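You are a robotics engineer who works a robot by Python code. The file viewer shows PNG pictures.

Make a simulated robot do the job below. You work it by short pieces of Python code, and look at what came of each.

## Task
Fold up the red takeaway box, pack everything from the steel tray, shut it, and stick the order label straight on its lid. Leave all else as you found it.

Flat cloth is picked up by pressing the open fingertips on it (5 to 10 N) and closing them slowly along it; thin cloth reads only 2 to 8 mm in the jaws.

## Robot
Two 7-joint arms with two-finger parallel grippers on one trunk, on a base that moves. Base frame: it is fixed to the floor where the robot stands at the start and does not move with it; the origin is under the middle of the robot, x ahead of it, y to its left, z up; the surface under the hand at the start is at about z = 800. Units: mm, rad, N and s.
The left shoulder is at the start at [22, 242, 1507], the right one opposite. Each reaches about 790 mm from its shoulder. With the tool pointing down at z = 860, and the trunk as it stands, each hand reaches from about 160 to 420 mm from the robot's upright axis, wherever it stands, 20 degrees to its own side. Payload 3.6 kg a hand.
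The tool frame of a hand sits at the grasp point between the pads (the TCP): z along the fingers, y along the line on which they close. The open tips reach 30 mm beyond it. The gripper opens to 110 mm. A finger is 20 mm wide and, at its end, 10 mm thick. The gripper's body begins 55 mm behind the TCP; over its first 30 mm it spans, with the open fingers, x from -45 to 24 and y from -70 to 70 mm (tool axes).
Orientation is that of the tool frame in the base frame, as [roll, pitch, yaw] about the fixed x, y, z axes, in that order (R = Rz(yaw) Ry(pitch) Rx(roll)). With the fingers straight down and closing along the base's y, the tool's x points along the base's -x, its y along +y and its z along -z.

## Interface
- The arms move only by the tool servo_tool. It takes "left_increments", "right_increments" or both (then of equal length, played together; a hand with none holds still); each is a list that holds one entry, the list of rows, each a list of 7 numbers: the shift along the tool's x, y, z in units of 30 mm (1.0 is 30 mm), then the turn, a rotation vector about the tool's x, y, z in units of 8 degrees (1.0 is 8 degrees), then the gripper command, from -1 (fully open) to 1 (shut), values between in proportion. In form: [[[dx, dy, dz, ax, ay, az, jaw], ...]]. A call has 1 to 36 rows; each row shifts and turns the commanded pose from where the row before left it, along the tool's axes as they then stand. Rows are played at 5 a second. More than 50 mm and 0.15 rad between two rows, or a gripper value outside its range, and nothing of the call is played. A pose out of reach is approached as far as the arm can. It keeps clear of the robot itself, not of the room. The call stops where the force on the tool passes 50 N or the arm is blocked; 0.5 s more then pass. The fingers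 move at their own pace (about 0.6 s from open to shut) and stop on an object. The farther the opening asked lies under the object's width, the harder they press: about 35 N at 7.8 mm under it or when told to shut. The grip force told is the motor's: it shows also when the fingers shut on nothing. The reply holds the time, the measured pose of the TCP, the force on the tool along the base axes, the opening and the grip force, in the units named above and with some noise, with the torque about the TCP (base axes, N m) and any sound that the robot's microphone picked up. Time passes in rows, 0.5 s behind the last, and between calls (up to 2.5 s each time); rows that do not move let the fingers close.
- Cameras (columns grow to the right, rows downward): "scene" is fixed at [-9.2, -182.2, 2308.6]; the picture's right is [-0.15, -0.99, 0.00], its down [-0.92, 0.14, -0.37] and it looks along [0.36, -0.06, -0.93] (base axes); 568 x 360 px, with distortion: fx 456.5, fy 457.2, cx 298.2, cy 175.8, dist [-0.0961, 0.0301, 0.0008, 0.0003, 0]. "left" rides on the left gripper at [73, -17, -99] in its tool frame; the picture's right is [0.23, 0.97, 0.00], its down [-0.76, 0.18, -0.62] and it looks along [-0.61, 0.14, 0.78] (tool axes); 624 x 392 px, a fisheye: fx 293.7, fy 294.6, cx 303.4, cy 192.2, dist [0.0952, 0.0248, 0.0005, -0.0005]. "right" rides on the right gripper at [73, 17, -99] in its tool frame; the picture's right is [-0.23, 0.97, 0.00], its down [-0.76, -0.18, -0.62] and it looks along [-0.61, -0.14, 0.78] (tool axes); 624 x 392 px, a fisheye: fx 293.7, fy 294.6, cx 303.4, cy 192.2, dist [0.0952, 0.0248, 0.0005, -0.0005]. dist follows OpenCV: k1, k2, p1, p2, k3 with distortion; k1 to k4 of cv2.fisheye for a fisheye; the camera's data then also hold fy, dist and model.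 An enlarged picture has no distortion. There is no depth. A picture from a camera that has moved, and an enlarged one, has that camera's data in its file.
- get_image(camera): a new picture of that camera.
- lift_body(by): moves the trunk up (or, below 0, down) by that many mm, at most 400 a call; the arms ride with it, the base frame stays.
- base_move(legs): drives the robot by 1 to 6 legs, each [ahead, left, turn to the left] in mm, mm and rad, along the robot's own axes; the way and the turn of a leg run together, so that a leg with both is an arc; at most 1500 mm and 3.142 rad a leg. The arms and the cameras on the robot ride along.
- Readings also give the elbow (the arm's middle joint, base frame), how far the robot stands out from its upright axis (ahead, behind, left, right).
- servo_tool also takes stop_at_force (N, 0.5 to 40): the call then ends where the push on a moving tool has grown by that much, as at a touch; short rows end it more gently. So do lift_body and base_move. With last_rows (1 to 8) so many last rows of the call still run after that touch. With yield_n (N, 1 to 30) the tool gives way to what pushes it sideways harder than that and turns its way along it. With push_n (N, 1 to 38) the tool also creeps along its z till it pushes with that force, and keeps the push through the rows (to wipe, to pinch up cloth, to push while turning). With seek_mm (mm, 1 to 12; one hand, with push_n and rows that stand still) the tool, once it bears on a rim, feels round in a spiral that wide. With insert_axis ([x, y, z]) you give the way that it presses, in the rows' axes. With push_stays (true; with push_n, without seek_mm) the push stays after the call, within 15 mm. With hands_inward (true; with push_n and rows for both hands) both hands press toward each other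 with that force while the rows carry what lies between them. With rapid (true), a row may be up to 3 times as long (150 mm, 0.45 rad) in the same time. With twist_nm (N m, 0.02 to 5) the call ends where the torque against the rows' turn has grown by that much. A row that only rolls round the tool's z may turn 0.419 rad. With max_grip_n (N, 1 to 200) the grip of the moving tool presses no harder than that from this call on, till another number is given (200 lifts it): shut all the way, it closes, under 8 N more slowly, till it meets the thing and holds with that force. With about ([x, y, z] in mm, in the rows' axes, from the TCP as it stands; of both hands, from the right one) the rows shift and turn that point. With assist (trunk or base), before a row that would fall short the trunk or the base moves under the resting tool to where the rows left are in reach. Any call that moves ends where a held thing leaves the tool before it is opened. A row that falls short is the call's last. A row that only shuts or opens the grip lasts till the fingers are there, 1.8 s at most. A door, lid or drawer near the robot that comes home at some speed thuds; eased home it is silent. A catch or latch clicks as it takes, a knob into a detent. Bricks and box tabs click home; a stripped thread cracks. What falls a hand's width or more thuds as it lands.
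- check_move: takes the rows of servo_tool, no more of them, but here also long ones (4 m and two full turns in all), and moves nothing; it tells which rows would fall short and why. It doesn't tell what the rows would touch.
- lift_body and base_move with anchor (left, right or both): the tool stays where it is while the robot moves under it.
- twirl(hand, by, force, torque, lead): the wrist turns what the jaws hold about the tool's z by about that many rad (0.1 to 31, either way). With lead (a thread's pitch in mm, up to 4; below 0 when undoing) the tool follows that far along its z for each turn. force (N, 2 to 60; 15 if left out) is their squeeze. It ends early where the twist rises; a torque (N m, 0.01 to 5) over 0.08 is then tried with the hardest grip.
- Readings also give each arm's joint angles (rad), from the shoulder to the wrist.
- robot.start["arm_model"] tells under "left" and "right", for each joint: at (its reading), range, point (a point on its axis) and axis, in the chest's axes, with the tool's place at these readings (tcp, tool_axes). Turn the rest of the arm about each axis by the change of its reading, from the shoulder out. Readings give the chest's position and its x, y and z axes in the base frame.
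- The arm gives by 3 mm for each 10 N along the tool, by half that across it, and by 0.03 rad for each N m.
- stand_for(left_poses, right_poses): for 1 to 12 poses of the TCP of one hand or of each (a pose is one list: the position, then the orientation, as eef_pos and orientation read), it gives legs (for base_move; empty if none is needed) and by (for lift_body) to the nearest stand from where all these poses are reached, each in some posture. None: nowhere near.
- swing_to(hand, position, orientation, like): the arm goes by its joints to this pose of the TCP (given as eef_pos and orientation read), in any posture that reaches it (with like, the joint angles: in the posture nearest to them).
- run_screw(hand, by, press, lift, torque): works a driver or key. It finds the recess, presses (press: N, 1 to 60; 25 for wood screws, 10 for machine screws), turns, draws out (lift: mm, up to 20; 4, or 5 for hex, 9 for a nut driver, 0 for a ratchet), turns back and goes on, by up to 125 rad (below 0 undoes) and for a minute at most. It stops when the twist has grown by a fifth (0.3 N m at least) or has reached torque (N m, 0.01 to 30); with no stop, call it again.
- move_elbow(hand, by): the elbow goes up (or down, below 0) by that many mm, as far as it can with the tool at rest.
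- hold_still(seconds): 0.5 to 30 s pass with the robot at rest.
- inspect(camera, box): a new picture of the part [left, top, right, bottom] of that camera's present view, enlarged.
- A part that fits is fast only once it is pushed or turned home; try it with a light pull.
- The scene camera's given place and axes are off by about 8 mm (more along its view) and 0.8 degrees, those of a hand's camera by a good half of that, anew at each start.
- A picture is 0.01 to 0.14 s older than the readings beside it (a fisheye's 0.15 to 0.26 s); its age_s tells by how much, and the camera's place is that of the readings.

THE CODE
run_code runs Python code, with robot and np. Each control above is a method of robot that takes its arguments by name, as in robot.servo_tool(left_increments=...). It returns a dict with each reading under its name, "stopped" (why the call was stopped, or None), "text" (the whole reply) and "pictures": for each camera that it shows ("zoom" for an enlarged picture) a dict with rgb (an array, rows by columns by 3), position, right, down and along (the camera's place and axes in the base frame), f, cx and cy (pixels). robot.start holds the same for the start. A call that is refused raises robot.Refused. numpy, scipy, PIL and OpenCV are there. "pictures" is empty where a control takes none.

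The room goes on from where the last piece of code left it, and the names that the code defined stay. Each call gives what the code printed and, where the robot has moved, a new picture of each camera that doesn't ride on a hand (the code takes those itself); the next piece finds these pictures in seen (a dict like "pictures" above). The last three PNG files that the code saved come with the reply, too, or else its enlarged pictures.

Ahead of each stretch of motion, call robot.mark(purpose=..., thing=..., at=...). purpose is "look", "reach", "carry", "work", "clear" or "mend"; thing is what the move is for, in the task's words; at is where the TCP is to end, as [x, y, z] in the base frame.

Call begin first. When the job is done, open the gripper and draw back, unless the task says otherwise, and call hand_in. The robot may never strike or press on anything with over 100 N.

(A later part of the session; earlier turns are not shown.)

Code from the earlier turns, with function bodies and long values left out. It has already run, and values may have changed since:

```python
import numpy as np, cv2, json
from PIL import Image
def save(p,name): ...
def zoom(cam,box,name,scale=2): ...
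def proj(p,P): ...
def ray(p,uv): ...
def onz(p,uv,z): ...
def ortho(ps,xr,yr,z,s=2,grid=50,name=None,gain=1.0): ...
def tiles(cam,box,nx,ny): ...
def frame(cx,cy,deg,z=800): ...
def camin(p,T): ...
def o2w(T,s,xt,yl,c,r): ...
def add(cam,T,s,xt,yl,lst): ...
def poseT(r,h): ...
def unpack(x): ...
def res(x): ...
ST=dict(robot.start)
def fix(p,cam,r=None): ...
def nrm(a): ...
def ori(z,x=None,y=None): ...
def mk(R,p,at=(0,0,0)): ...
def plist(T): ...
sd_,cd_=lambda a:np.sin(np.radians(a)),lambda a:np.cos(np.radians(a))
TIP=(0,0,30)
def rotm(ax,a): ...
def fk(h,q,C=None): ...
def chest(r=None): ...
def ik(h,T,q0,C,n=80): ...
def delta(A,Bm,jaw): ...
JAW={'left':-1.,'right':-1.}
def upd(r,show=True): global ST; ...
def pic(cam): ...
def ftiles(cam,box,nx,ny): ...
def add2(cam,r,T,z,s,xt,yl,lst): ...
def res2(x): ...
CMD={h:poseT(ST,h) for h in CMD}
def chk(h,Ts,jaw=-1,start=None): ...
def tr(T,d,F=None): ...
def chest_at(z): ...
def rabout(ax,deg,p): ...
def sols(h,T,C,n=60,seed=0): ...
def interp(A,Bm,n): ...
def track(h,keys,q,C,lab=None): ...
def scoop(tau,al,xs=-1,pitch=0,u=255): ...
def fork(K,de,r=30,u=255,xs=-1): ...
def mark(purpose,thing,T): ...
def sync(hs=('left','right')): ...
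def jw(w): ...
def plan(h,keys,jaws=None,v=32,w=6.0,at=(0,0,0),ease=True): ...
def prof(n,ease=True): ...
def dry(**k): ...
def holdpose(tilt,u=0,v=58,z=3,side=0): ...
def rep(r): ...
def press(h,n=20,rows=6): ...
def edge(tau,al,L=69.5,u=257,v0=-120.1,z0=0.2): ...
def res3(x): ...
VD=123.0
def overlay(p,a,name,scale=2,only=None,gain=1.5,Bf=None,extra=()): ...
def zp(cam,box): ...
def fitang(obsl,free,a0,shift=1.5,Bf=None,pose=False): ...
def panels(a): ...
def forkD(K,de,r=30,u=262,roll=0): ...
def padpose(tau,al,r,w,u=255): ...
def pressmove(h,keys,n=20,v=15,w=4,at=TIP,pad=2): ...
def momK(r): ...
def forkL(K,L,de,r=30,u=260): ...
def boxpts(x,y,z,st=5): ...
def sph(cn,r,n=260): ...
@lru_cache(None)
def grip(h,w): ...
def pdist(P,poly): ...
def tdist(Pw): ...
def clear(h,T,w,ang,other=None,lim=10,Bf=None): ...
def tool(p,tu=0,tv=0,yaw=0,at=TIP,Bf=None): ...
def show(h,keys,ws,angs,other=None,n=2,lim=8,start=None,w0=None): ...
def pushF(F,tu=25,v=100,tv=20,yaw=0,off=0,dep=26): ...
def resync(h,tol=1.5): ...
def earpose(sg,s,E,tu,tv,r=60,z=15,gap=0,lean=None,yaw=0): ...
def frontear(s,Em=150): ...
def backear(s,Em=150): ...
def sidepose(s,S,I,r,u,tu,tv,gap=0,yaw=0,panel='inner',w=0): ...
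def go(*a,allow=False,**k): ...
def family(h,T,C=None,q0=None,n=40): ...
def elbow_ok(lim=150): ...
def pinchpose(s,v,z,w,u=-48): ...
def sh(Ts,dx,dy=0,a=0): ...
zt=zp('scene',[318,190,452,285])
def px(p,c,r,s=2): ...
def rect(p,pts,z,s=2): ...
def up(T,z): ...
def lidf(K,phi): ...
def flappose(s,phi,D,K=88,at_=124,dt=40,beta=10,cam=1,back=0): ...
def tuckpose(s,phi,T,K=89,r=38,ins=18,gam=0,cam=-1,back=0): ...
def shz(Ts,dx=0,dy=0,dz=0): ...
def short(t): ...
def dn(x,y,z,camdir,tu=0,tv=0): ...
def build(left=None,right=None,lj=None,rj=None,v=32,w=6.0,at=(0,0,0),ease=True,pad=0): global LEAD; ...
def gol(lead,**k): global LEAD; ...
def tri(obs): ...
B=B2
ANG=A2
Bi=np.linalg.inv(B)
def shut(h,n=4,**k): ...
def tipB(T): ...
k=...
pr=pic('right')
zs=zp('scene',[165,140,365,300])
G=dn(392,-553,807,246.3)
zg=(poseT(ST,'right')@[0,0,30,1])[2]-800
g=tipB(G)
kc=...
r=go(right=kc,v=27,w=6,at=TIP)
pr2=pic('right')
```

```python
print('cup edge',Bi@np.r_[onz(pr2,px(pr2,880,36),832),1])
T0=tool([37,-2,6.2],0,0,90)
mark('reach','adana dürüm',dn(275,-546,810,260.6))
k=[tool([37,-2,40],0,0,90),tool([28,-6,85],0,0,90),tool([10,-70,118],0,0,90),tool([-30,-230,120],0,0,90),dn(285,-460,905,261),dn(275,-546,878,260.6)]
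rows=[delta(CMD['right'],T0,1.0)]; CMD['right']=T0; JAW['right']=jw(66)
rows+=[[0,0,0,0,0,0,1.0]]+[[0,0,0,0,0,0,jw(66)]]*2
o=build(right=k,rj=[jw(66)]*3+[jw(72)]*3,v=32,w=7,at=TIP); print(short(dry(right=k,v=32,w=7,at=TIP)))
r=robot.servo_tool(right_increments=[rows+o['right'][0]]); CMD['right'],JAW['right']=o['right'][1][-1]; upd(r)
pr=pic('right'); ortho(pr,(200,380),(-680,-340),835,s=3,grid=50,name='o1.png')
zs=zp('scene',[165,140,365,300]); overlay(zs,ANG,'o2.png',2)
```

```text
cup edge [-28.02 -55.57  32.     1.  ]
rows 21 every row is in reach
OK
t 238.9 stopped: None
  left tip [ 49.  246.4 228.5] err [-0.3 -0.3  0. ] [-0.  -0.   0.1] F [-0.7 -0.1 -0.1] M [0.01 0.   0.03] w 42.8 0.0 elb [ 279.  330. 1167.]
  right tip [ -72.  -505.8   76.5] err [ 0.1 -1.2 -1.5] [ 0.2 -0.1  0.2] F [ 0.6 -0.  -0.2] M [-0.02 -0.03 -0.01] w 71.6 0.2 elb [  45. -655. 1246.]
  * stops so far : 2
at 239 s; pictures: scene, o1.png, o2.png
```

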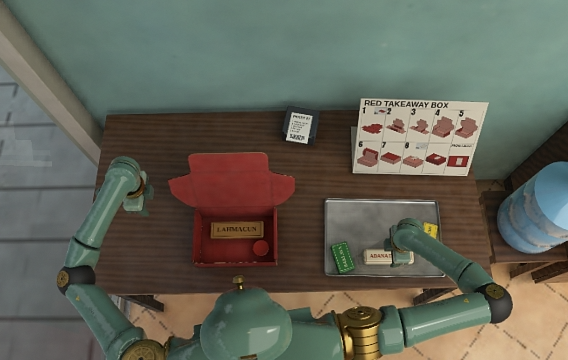

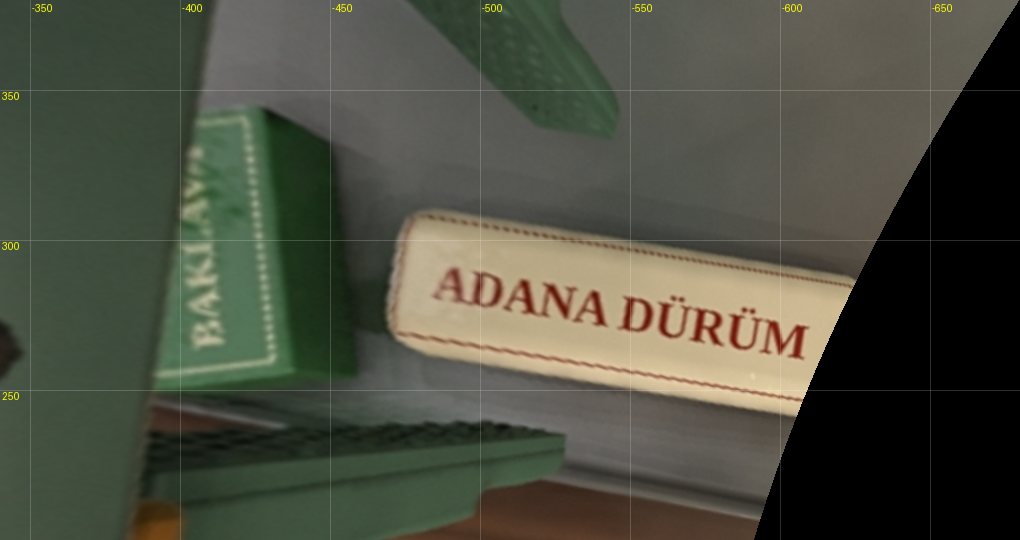

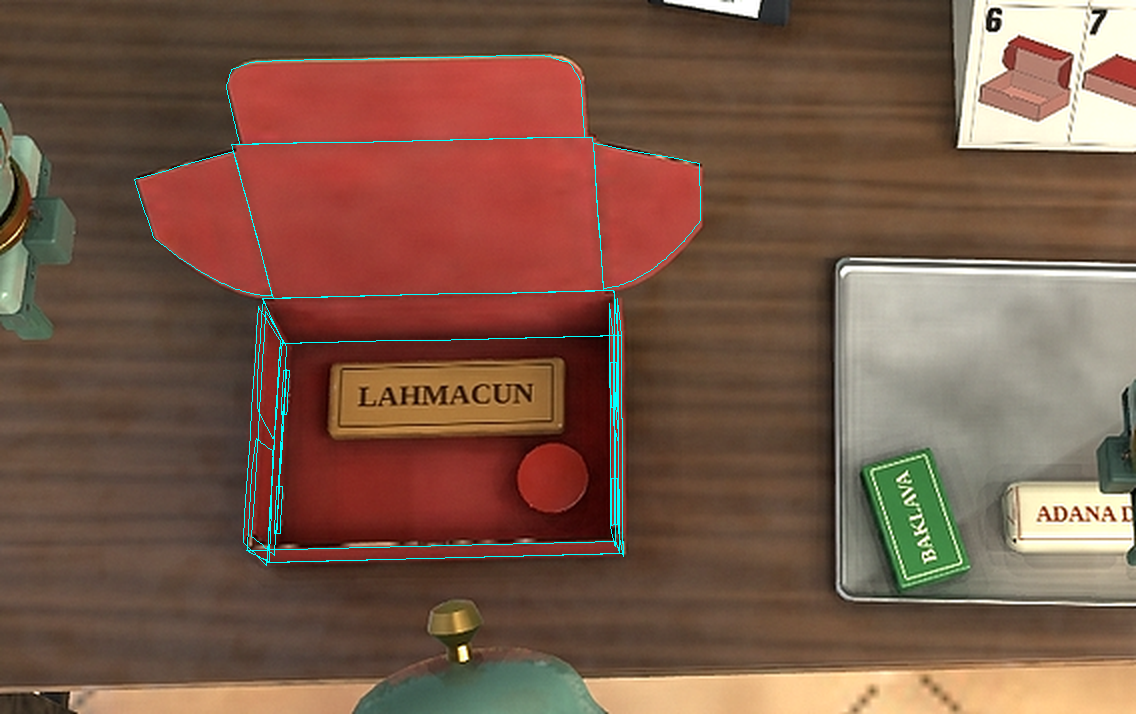

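```python
G=dn(274.5,-545.5,813,260.6)
r=go(right=[dn(274.5,-545.5,845,260.6),G],rj=jw(70),v=17,at=TIP,show=False)
r=shut('right',2,max_grip_n=16)
zg=(poseT(ST,'right')@[0,0,30,1])[2]-800; print('zg',zg)
assert 40<r['right_grip_width']<60
g=tipB(G)
kc=[tool([g[0],g[1],48],0,0,88.6),tool([-60,-410,108],0,0,89),tool([-42,-250,126],0,0,90),tool([-34,-70,126],0,0,90),tool([-33,26,112],0,0,90),tool([-33,30,80],0,0,90),tool([-33,30,50],0,0,90)]
show('right',kc,[50]*7,[ANG]*7,n=1,lim=25,other=(poseT(ST,'left'),44))
mark('carry','adana dürüm',tool([-33,30,zg],0,0,90))
r=go(right=kc,v=27,w=6,at=TIP)
pr2=pic('right'); overlay(pr2,ANG,'o1.png',2)
zs=zp('scene',[165,140,365,300]); overlay(zs,ANG,'o2.png',2)
```

```text
t 241.8 stopped: None
  left tip [ 49.1 246.4 228.5] err [-0.2 -0.3  0. ] [-0.  -0.   0.1] F [-1.  -0.2  0. ] M [-0.03  0.01  0.03] w 42.8 0.0 elb [ 279.  330. 1167.]
  right tip [ -73.  -503.8   14.2] err [-0.3  0.5  1.2] [0.1 0.3 0.2] F [-0.3  0.1  1.1] M [ 0.04 -0.01 -0.02] w 52.0 14.3 elb [  65. -654. 1201.]
  * left_mean force : [0.05, -0.15, 0.03]
  * right_mean force : [0.05, 0.09, 0.16]
  * stops so far : 2
zg 14.200331386289463
[ -73. -504.   48.] 
[ -60. -410.  108.] 
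[ -42. -250.  126.] 
[-34. -70. 126.] 
[-33.  26. 112.] 
[-33.  30.  80.] tip-front:24
[-33.  30.  50.] tip-front:21 shank-front:16
t 247.5 stopped: None
  left tip [ 49.2 246.8 228.3] err [-0.   0.1 -0.2] [-0.  -0.   0.1] F [ 0.3 -0.4  0.9] M [0.   0.   0.04] w 42.8 0.0 elb [ 279.  330. 1167.]
  right tip [-34.8  30.5  50.1] err [-1.6  0.4  0.1] [0.2 0.2 0.3] F [-0.4  0.4 -2.4] M [-0.01  0.01  0.  ] w 52.0 14.3 elb [ 294. -294. 1064.]
  * stops so far : 2
at 247 s; pictures: scene, o1.png, o2.png
```

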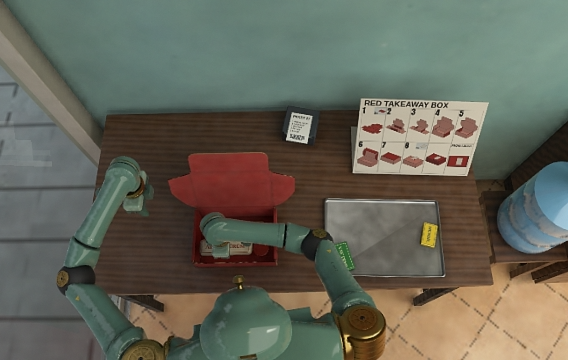

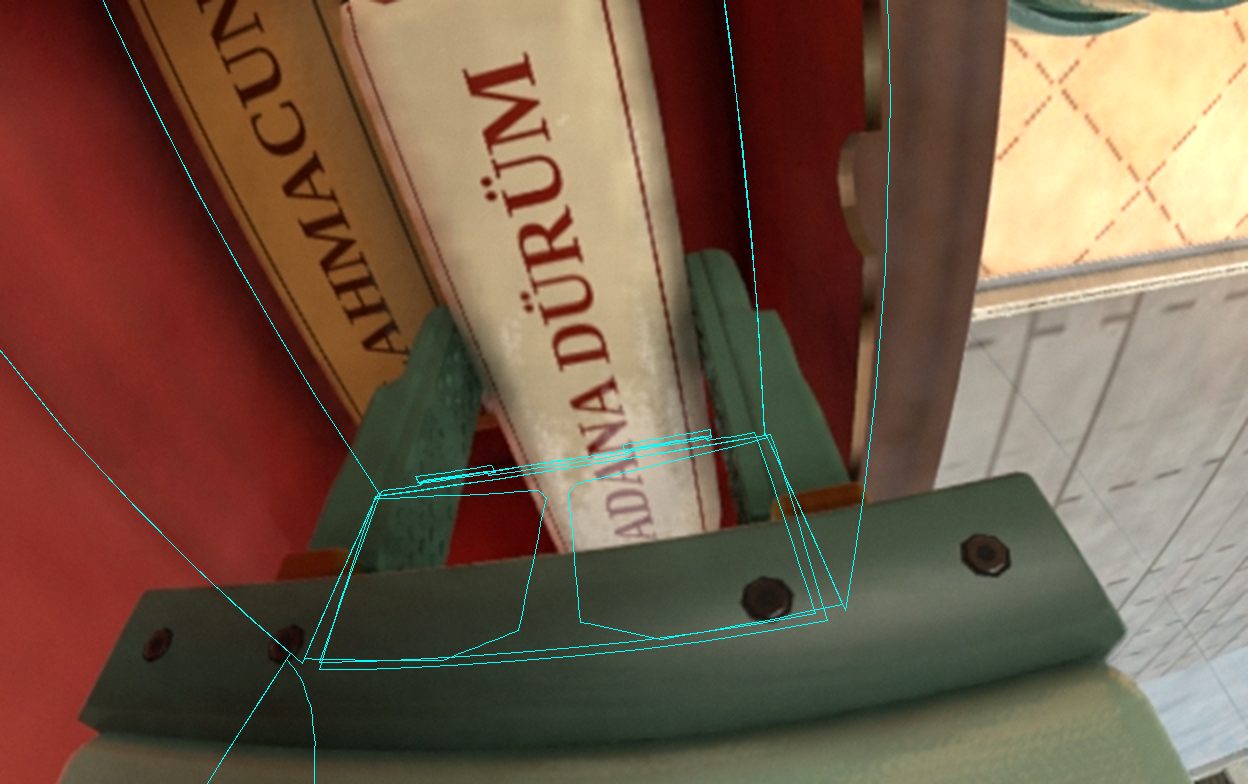

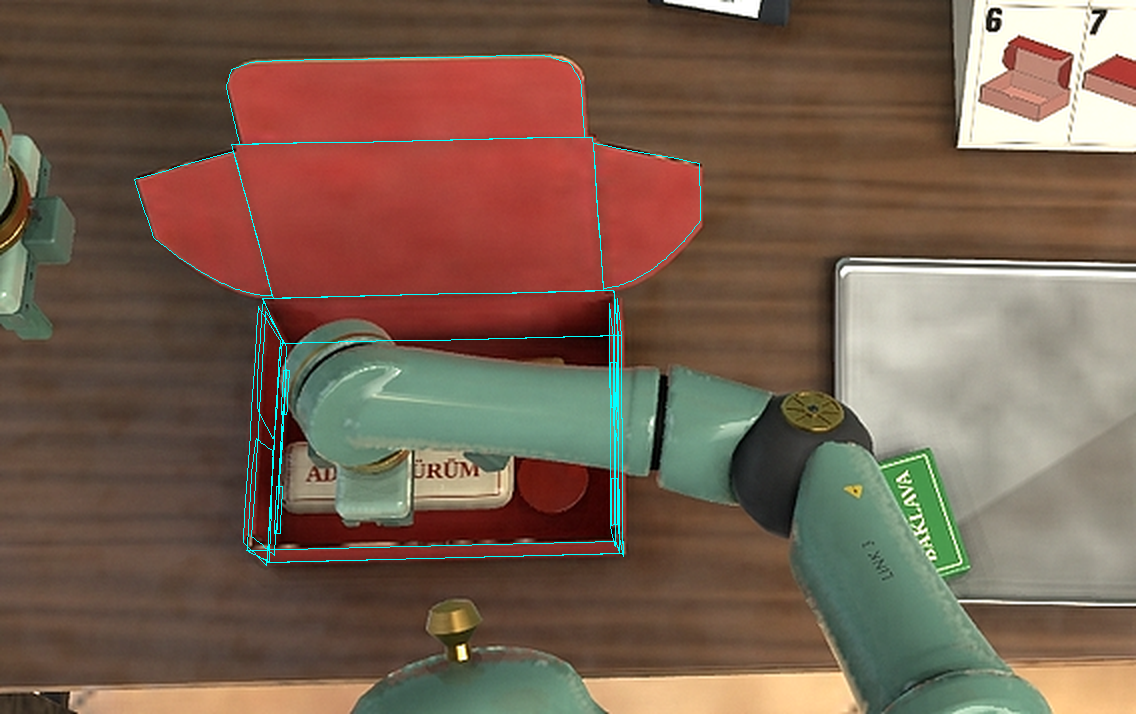

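```python
r=go(right=[tool([-34,30.5,zg+0.2],0,0,90)],v=9,at=TIP)
assert r['right_ft_force'][2]<5
mark('reach','baklava',dn(299,-397,807,186.5))
k=[tool([-34,30.5,55],0,0,90),tool([-32,22,105],0,0,90),tool([-35,-60,122],0,0,80),tool([-55,-220,118],0,0,45),dn(299,-385,890,192),dn(299,-397,862,186.5)]
r=gol((2,{'right':jw(59)}),right=k,rj=[jw(59)]*2+[jw(64)]+[jw(70)]*3,v=32,w=7,at=TIP)
pr=pic('right'); ortho(pr,(220,380),(-480,-300),827,s=4,grid=50,name='o1.png')
zs=zp('scene',[165,140,365,300]); overlay(zs,ANG,'o2.png',2)
```

```text
t 248.7 stopped: None
  left tip [ 49.2 246.7 228.3] err [ 0.   0.  -0.2] [-0.  -0.   0.1] F [-0.6 -0.3  0.2] M [ 0.03 -0.01  0.  ] w 42.8 0.1 elb [ 279.  330. 1167.]
  right tip [-34.9  33.1  15.9] err [-0.8  2.5  1.5] [0.2 0.2 0.3] F [-0.8 -0.1 -1.3] M [0.02 0.01 0.03] w 52.0 14.5 elb [ 284. -289. 1052.]
  * stops so far : 2
t 253.6 stopped: None
  left tip [ 49.  246.5 228.5] err [-0.3 -0.2  0. ] [-0.  -0.   0.1] F [-0.6  0.4  0.1] M [ 0.02  0.01 -0.01] w 42.8 0.0 elb [ 279.  335. 1169.]
  right tip [ -69.7 -353.1   62.6] err [-0.3  0.7  0.6] [0.1 0.3 0.1] F [-0.1  0.2  0.4] M [-0.01  0.02 -0.01] w 70.0 0.2 elb [ 137. -627. 1147.]
  * stops so far : 2
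at 254 s; pictures: scene, o1.png, o2.png
```

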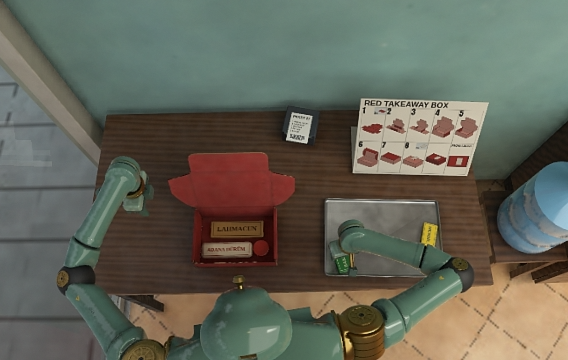

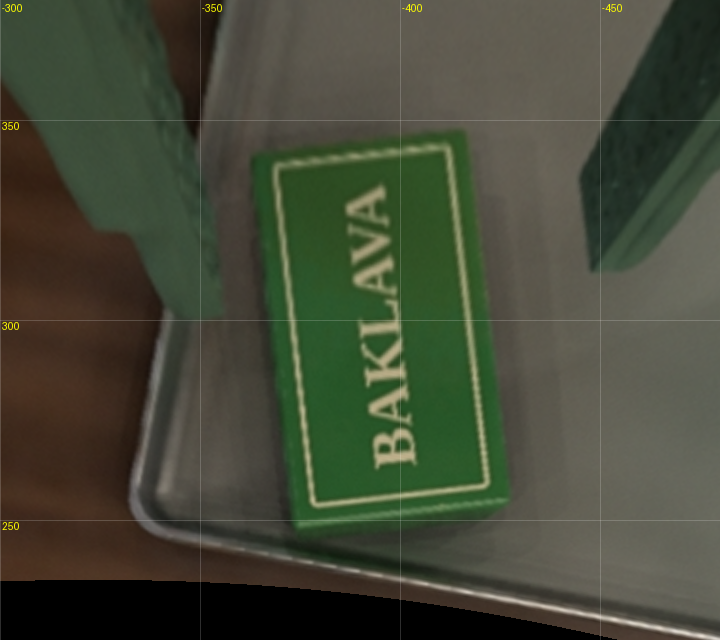

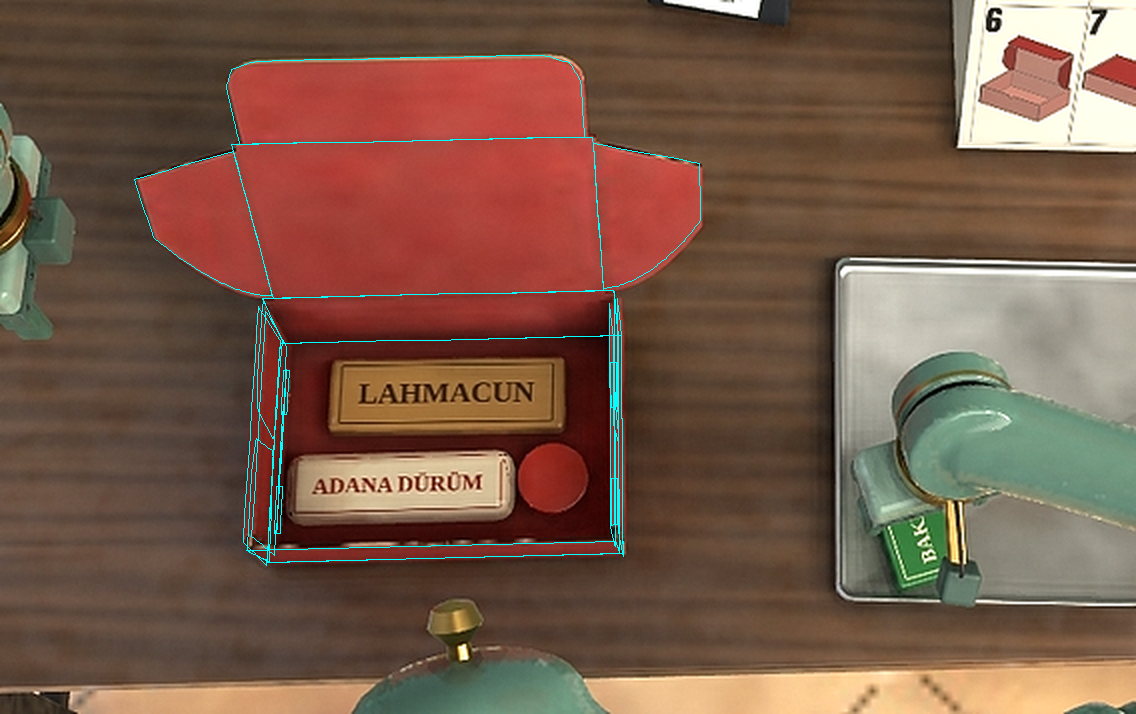

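```python
G=dn(298.5,-396,810,186.5)
r=go(right=[dn(298.5,-396,835,186.5),G],rj=[jw(64),jw(64)],v=16,at=TIP,show=False)
r=shut('right',2,max_grip_n=12)
zg=(poseT(ST,'right')@[0,0,30,1])[2]-800; print('zg',zg)
assert 45<r['right_grip_width']<60
g=tipB(G)
kc=[tool([g[0],g[1],48],0,0,16),tool([-60,-290,108],0,0,35),tool([-25,-170,124],0,0,62),tool([12,-20,120],0,0,86),tool([31,32,95],0,0,90),tool([37,36,zg+32],0,0,90)]
show('right',kc,[53]*6,[ANG]*6,n=1,lim=25,other=(poseT(ST,'left'),44))
mark('carry','baklava',tool([37,36,zg+23],0,0,90))
r=go(right=kc,v=27,w=7,at=TIP)
r=go(right=[tool([37,36,zg+19.5],0,0,90)],v=3,at=TIP,ease=False,stop_at_force=2.5)
pr2=pic('right'); overlay(pr2,ANG,'o1.png',2)
```

```text
t 256.4 stopped: None
  left tip [ 49.1 246.5 228.4] err [-0.2 -0.2 -0.1] [-0.  -0.   0.1] F [-0.1 -0.  -1.3] M [-0.02 -0.02  0.01] w 42.8 0.1 elb [ 279.  335. 1169.]
  right tip [ -68.8 -352.5   10.3] err [1.2 0.4 0.3] [0.  0.1 0.2] F [ 0.8 -1.3 -0.1] M [-0.    0.03  0.  ] w 54.9 10.5 elb [ 138. -619. 1125.]
  * left_mean force : [-0.27, -0.21, 0.17]
  * right_mean force : [0.08, -0.08, 0.29]
  * stops so far : 2
zg 10.300020268570051
[ -70. -353.   48.] 
[ -60. -290.  108.] 
[ -25. -170.  124.] 
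[ 12. -20. 120.] 
[31. 32. 95.] 
[37. 36. 42.] tip-back:15 tip-lid:23 shank-back:10 shank-lid:12 body-lid:13
t 261.2 stopped: None
  left tip [ 49.2 246.7 228.4] err [ 0.   0.  -0.1] [-0.  -0.   0.1] F [-0.   0.2 -0.1] M [0.02 0.02 0.02] w 42.8 0.0 elb [ 275.  331. 1171.]
  right tip [35.8 36.9 41.2] err [-1.2  0.9 -1.1] [-0.   0.1  0. ] F [ 0.8  0.8 -1.3] M [-0.02 -0.    0.04] w 54.9 9.9 elb [ 300. -269. 1089.]
  * stops so far : 2
t 262.6 stopped: None
  left tip [ 49.2 246.8 228.3] err [-0.   0.1 -0.2] [-0.  -0.   0.1] F [ 0.2  0.4 -0.2] M [-0.02 -0.01  0.  ] w 42.8 0.2 elb [ 275.  331. 1171.]
  right tip [35.6 37.9 29.8] err [-1.4  1.8 -0. ] [0.1 0.1 0. ] F [-1.3 -0.3 -2. ] M [-0.04 -0.01  0.02] w 54.9 10.3 elb [ 297. -265. 1083.]
  * stops so far : 2
at 263 s; pictures: scene, o1.png
```

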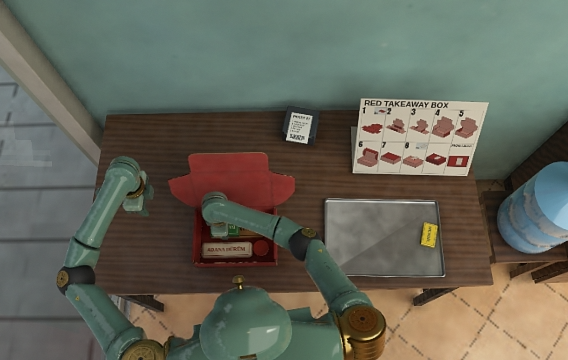

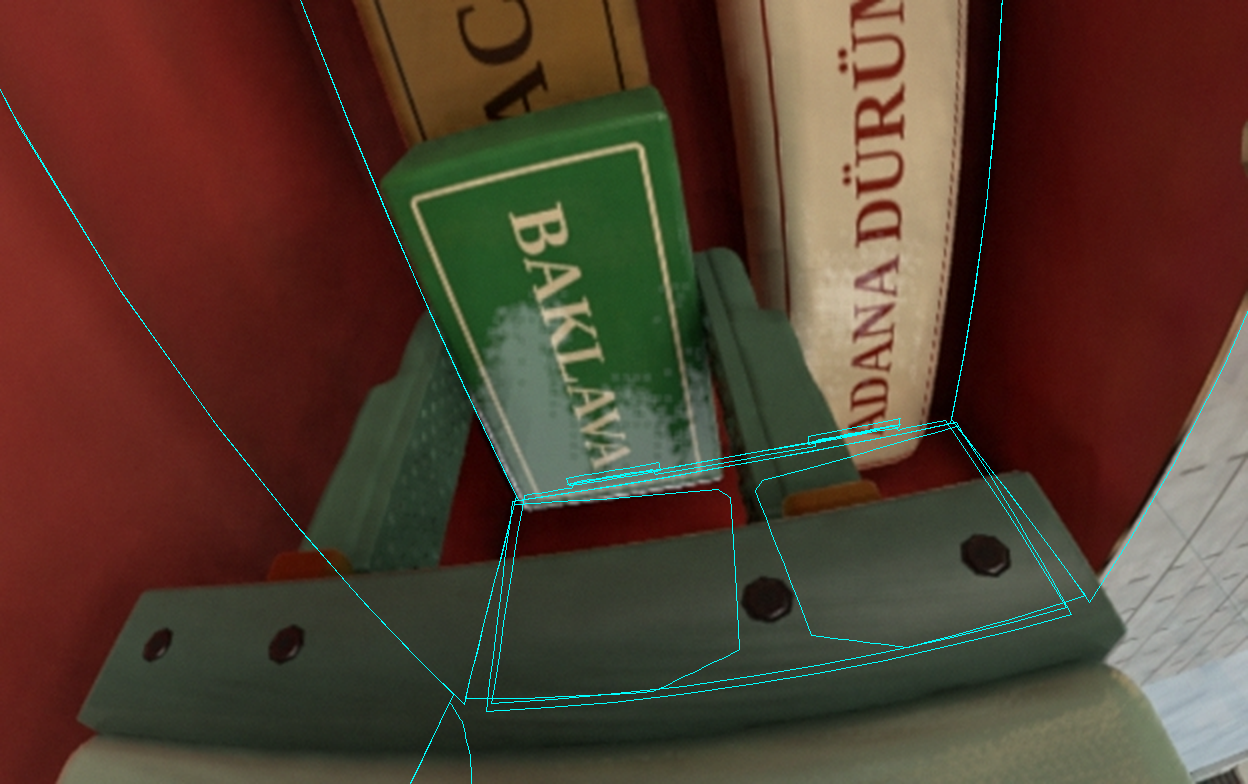

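```python
r=go(right=[tool([37,36,zg+12],0,0,90)],v=2,at=TIP,ease=False,stop_at_force=2.5)
hl=tipB(poseT(ST,'right'))[2]-zg; print('lahmacun height',hl)
if r['stopped'] or r['right_ft_force'][2]>0.5:
    mark('reach','mendil (wet wipe)',dn(329,-706,806,155.6))
    k=[tool([37,36,65],0,0,90),tool([28,20,108],0,0,88),tool([10,-80,125],0,0,75),tool([0,-300,120],0,0,35),dn(335,-620,885,170),dn(329,-706,855,155.6)]
    r=gol((2,{'right':jw(63)}),right=k,rj=jw(62),v=38,w=7,at=TIP); resync('right')
    pr=pic('right'); ortho(pr,(250,410),(-790,-620),815,s=4,grid=50,name='o1.png')
    zs=zp('scene',[165,140,365,300]); overlay(zs,ANG,'o2.png',2)
```

```text
t 263.8 stopped: stopped in row 3 (right hand): the force on the tool changed by as much as was asked; the commanded pose now lies on the row's line, as far along as the tool got
  left tip [ 49.  246.7 228.3] err [-0.2 -0.  -0.2] [-0.  -0.   0.1] F [-0.3 -0.3  0.3] M [-0.01 -0.   -0.03] w 42.8 0.0 elb [ 275.  331. 1171.]
  right tip [35.2 37.3 29.3] err [-1.8  1.3 -0. ] [0.1 0.  0. ] F [-0.2  0.2 -0.2] M [0.02 0.01 0.02] w 54.9 10.1 elb [ 297. -262. 1082.]
  * stops so far : 2
lahmacun height 19.000044999973355
t 269.4 stopped: None
  left tip [ 49.1 246.3 228.5] err [-0.1 -0.4  0. ] [-0.  -0.   0.1] F [-0.  -0.4  0.3] M [-0.04 -0.02 -0.04] w 42.8 0.0 elb [ 275.  331. 1171.]
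  right tip [   4.  -655.1   54.3] err [ 0.3  0.2 -0.7] [0.3 0.3 0.1] F [-0.9 -0.   0.5] M [0.01 0.02 0.  ] w 62.9 0.1 elb [  76. -653. 1206.]
  * stops so far : 2
at 269 s; pictures: scene, o1.png, o2.png
```

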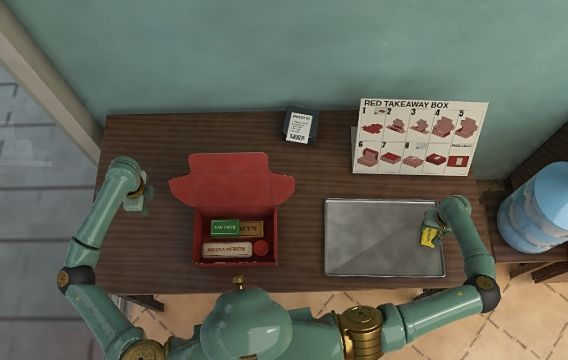

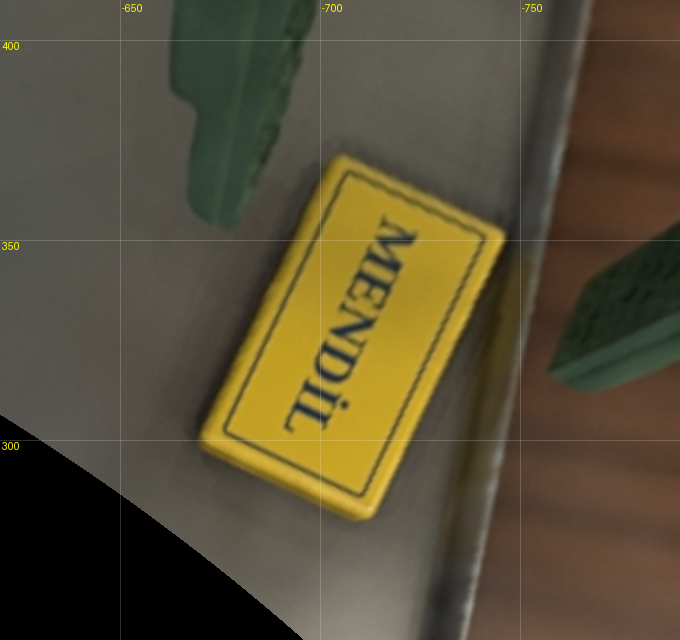

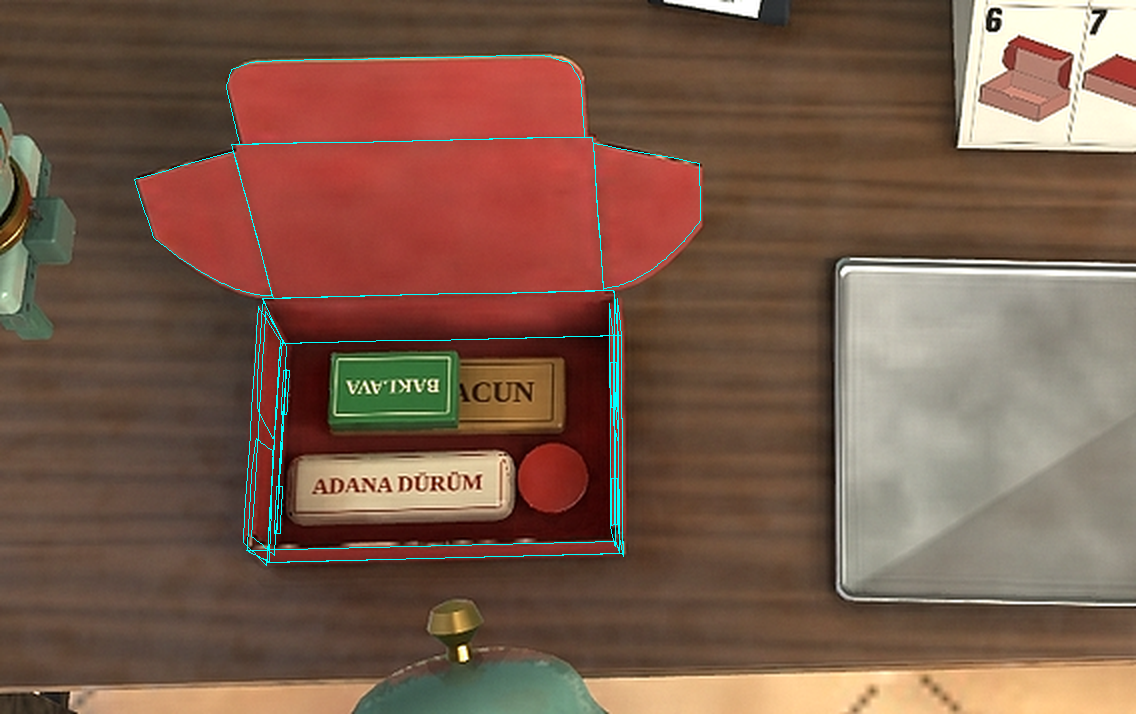

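```python
G=dn(326,-707.5,806.5,245.6)
r=go(right=[dn(326,-707.5,838,240),dn(326,-707.5,824,245.6),G],rj=[jw(94),jw(94),jw(94)],v=14,w=7.5,at=TIP,show=False)
r=shut('right',2,max_grip_n=10)
zg=(poseT(ST,'right')@[0,0,30,1])[2]-800; print('zg',zg)
assert 68<r['right_grip_width']<86
g=tipB(G)
kc=[tool([g[0],g[1],40],0,0,73.6),tool([0,-520,95],0,0,55),tool([8,-260,122],0,0,22),tool([18,-95,118],0,0,2),tool([30,-65,90],0,0,0),tool([37,-65,50],0,0,0),tool([37,-65,zg+19.5],0,0,0)]
show('right',kc,[78]*7,[ANG]*7,n=2,lim=15,other=(poseT(ST,'left'),44))
mark('carry','mendil (wet wipe)',kc[-1])
r=go(right=kc,v=32,w=7,at=TIP)
pr2=pic('right'); overlay(pr2,ANG,'o1.png',2)
```

```text
t 275.3 stopped: None
  left tip [ 48.8 246.7 228.5] err [-0.4 -0.1  0. ] [-0.  -0.   0.1] F [-0.5  0.2 -0.5] M [ 0.02 -0.01 -0.01] w 42.8 0.1 elb [ 275.  331. 1171.]
  right tip [   2.8 -656.3    5.3] err [ 1.5  1.3 -1.2] [-0.3 -0.2 -0. ] F [-0.2  0.3  4.4] M [0.03 0.05 0.05] w 78.8 7.1 elb [  84. -648. 1177.]
  * left_mean force : [0.06, -0.01, 0.17]
  * right_mean force : [0.05, 0.1, 0.86]
  * stops so far : 2
zg 5.300556383597723
[   1. -657.   23.] 
[   1. -657.   40.] 
[   1. -589.   68.] 
[   0. -520.   95.] 
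[   4. -390.  108.] 
[   8. -260.  122.] 
[  13. -177.  120.] 
[ 18. -95. 118.] 
[ 24. -80. 104.] 
[ 30. -65.  90.] tip-innerr:13
[ 34. -65.  70.] tip-innerr:12 shank-innerr:14
[ 37. -65.  50.] tip-innerr:12 shank-earbr:7 shank-sider:10 shank-innerr:4
[ 37. -65.  37.] tip-innerr:12 shank-earbr:7 shank-sider:10 shank-innerr:4
[ 37. -65.  25.] tip-innerr:12 shank-earbr:7 shank-sider:10 shank-innerr:4
t 280.7 stopped: None
  left tip [ 48.7 246.8 228.6] err [-0.5  0.   0.1] [-0.  -0.   0.1] F [-0.2 -0.1  0.5] M [-0.03  0.03  0.02] w 42.8 0.1 elb [ 275.  331. 1171.]
  right tip [ 40.  -63.3  21.5] err [ 2.9  1.7 -3.3] [-0.1 -0.2  0.1] F [1.3 1.  4.2] M [ 0.07 -0.03  0.01] w 78.9 8.5 elb [ 302. -375. 1077.]
  * stops so far : 2
at 281 s; pictures: scene, o1.png
```

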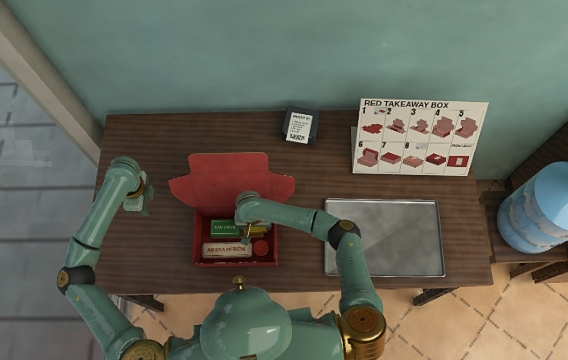

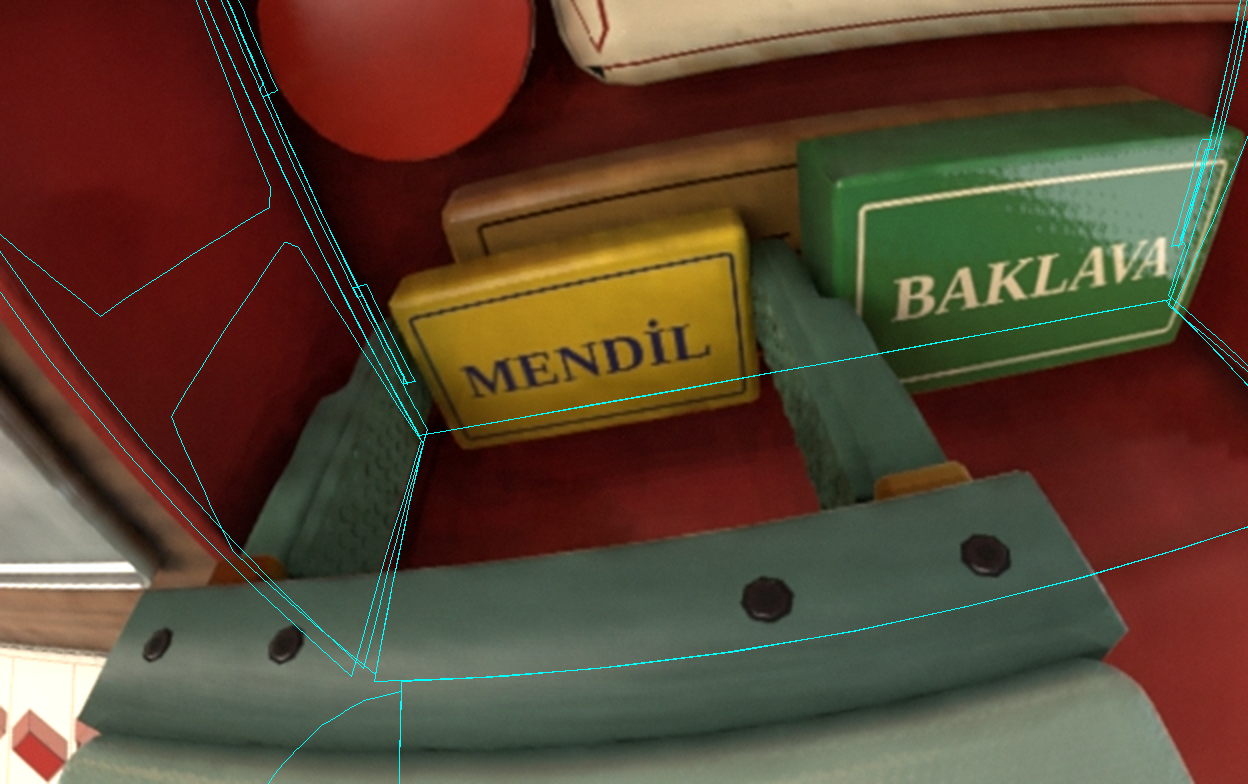

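```python
def setpos(T,p,at=TIP): 
    return mk(T[:3,:3],(B@np.r_[p,1])[:3],at)
def alongz(T,d): T=T.copy(); T[:3,3]+=d*T[:3,2]; return T
def flappt(s,K,phi,a_,d_,D=0):
    H,a,n=lidf(K,phi); return H+[0,s*VD,0]+a_*a+d_*(cd_(D)*np.array([0,s,0.])+sd_(D)*n)
PH0=ANG['K']+ANG['L']-90
def lidang(K,phi,D=0,T=-3): return {**ANG,'K':K,'L':phi+90-K,'Dl':D,'Dr':D,'T':T}
def flapkeys(s):
    R=flappose(s,10,0)
    g0=setpos(R,flappt(s,ANG['K'],PH0,124,40)+[4,0,0])
    return alongz(g0,-48),g0,[setpos(R,flappt(s,85,-9,124,40)),setpos(R,flappt(s,87,1,124,40)),R]
TW=[(10,25),(10,50),(10,75),(11,96),(22,96),(33,96),(44,96),(55,96)]
for h,s in(('left',1),('right',-1)):
    p0,g0,pull=flapkeys(s)
    pre=[tool([40,-63,131],0,0,0),tool([30,-140,205],4,0,40),tool([75,-178,256],8,8,80)] if s<0 else [tool([85,205,258],5,-0+5,-90)]
    path=[flappose(s,p,D) for p,D in TW]
    print(h); 
    show(h,pre+[p0,g0]+pull+path,[44]*(len(pre)+2)+[30,16,3]+[3]*8,[ANG]*(len(pre)+2)+[lidang(85,-9),lidang(87,1),lidang(88,10)]+[lidang(88,p,D) for p,D in TW],n=1,lim=14)
    ex=[alongz(path[-1],-45)]
    if s<0:
        tk=[tuckpose(s,55,0,K=88,r=45,back=45)]+[tuckpose(s,p,T,K=88,r=45) for p,T in[(55,0),(55,35),(55,70),(55,101),(69,101)]]
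        mid=interp(ex[0],tk[0],3)
        ex+=mid[:2]+tk
    for dz in(60,110,160): print(dz,short(chk(h,shz(pre+[p0,g0]+pull+path+ex,0,0,dz))))
```

```text
left
[ 85. 205. 258.] 
[131. 171. 248.] 
[140. 163. 201.] tip-dustl:11 shank-dustl:13
[112. 163. 207.] tip-dustl:5 shank-dustl:7
[ 88. 163. 209.] tip-dustl:2 shank-dustl:5
[ 67. 163. 207.] tip-dustl:-0 shank-dustl:3
[ 50. 159. 204.] tip-dustl:-0 shank-dustl:3
[ 37. 149. 202.] tip-dustl:-0 shank-dustl:3
[ 29. 133. 200.] tip-dustl:-0 shank-dustl:3 body-tuck:13
[ 26. 119. 199.] tip-dustl:-0 shank-dustl:3 body-tuck:10
[  5. 119. 185.] tip-dustl:-0 shank-dustl:3 body-tuck:10
[-12. 119. 167.] tip-dustl:-0 shank-dustl:3 body-tuck:10
[-26. 119. 146.] tip-dustl:-0 shank-dustl:3 body-tuck:10
[-36. 119. 123.] tip-dustl:-0 shank-dustl:3 body-tuck:10
60 OK
110 OK
160 OK
right
[ 40. -63. 131.] 
[  30. -140.  205.] 
[  75. -178.  256.] 
[ 131. -171.  248.] 
[ 140. -163.  201.] tip-dustr:10 shank-dustr:12
[ 112. -163.  207.] tip-dustr:5 shank-dustr:7
[  88. -163.  209.] tip-dustr:2 shank-dustr:5
[  67. -163.  207.] tip-dustr:-0 shank-dustr:3
[  50. -159.  204.] tip-dustr:-0 shank-dustr:3
[  37. -149.  202.] tip-dustr:-0 shank-dustr:3
[  29. -133.  200.] tip-dustr:-0 shank-dustr:3 body-tuck:13
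[  26. -119.  199.] tip-dustr:-0 shank-dustr:3 body-tuck:10
[   5. -119.  185.] tip-dustr:-0 shank-dustr:3 body-tuck:10
[ -12. -119.  167.] tip-dustr:-0 shank-dustr:3 body-tuck:10
[ -26. -119.  146.] tip-dustr:-0 shank-dustr:3 body-tuck:10
[ -36. -119.  123.] tip-dustr:-0 shank-dustr:3 body-tuck:10
60 row 17, 18 (row 17: the arm would meet the robot's body; short by 39.0 mm and 0.0 rad; another posture of the arm reaches the last pose; with assist the robot looks for a
110 OK
160 OK
at 281 s; pictures: scene
```

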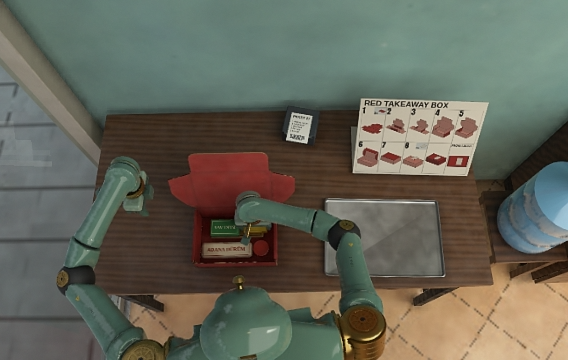

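```python
mark('clear','mendil (wet wipe)',up(CMD['right'],130))
r=robot.servo_tool(right_increments=[[[0,0,0,0,0,0,jw(85)]]*2]); JAW['right']=jw(85); upd(r,False)
r=robot.lift_body(by=130,anchor='left'); upd(r); sync(); elbow_ok()
pL0,gL0,pullL=flapkeys(1); pR0,gR0,pullR=flapkeys(-1)
mark('reach','side flaps of the lid',gR0)
kr=[tool([32,-135,212],4,0,40),tool([78,-176,258],8,8,80),pR0]
kl=[tool([88,208,256],5,5,-90),pL0]
r=go(left=kl,right=kr,lj=jw(44),rj=jw(44),v=26,w=7,at=TIP)
resync('left'); resync('right')
pr=pic('right'); overlay(pr,ANG,'o1.png',2); pl=pic('left'); overlay(pl,ANG,'o3.png',2)
zs=zp('scene',[165,140,365,300]); overlay(zs,ANG,'o2.png',2)
```

```text
t 284.9 stopped: None
  left tip [ 49.8 246.4 228.2] err [ 0.6 -0.3 -0.3] [-0.  -0.   0.1] F [-0.5 -0.2 -0.1] M [-0.05  0.03  0.  ] w 42.8 0.0 elb [ 245.  291. 1219.]
  right tip [ 37.4 -63.4 147.1] err [  0.4   1.7 122.3] [-0.1 -0.1  0.1] F [-0.5 -0.3  0.5] M [ 0.04 -0.02  0.  ] w 84.8 0.1 elb [ 284. -359. 1209.]
  * stops so far : 2
   elbow [ 245.  291. 1219.] dist 435 [ 0.97  0.58 -0.84  1.31  1.77 -2.22 -0.44]
t 290.4 stopped: None
  left tip [131.2 171.6 249.4] err [-0.2  0.1  1.5] [ 0.3  0.1 -0.1] F [ 0.5 -0.4 -0.1] M [ 0.   -0.01  0.01] w 42.8 0.0 elb [ 270.  241. 1225.]
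  right tip [ 130.3 -170.5  252.5] err [-1.2  1.   4.6] [-0.3 -0.1  0.2] F [ 0.6  0.2 -0.3] M [-0.02  0.01 -0.01] w 49.0 0.1 elb [ 262. -468. 1235.]
  * stops so far : 2
at 290 s; pictures: scene, o1.png, o3.png, o2.png
```

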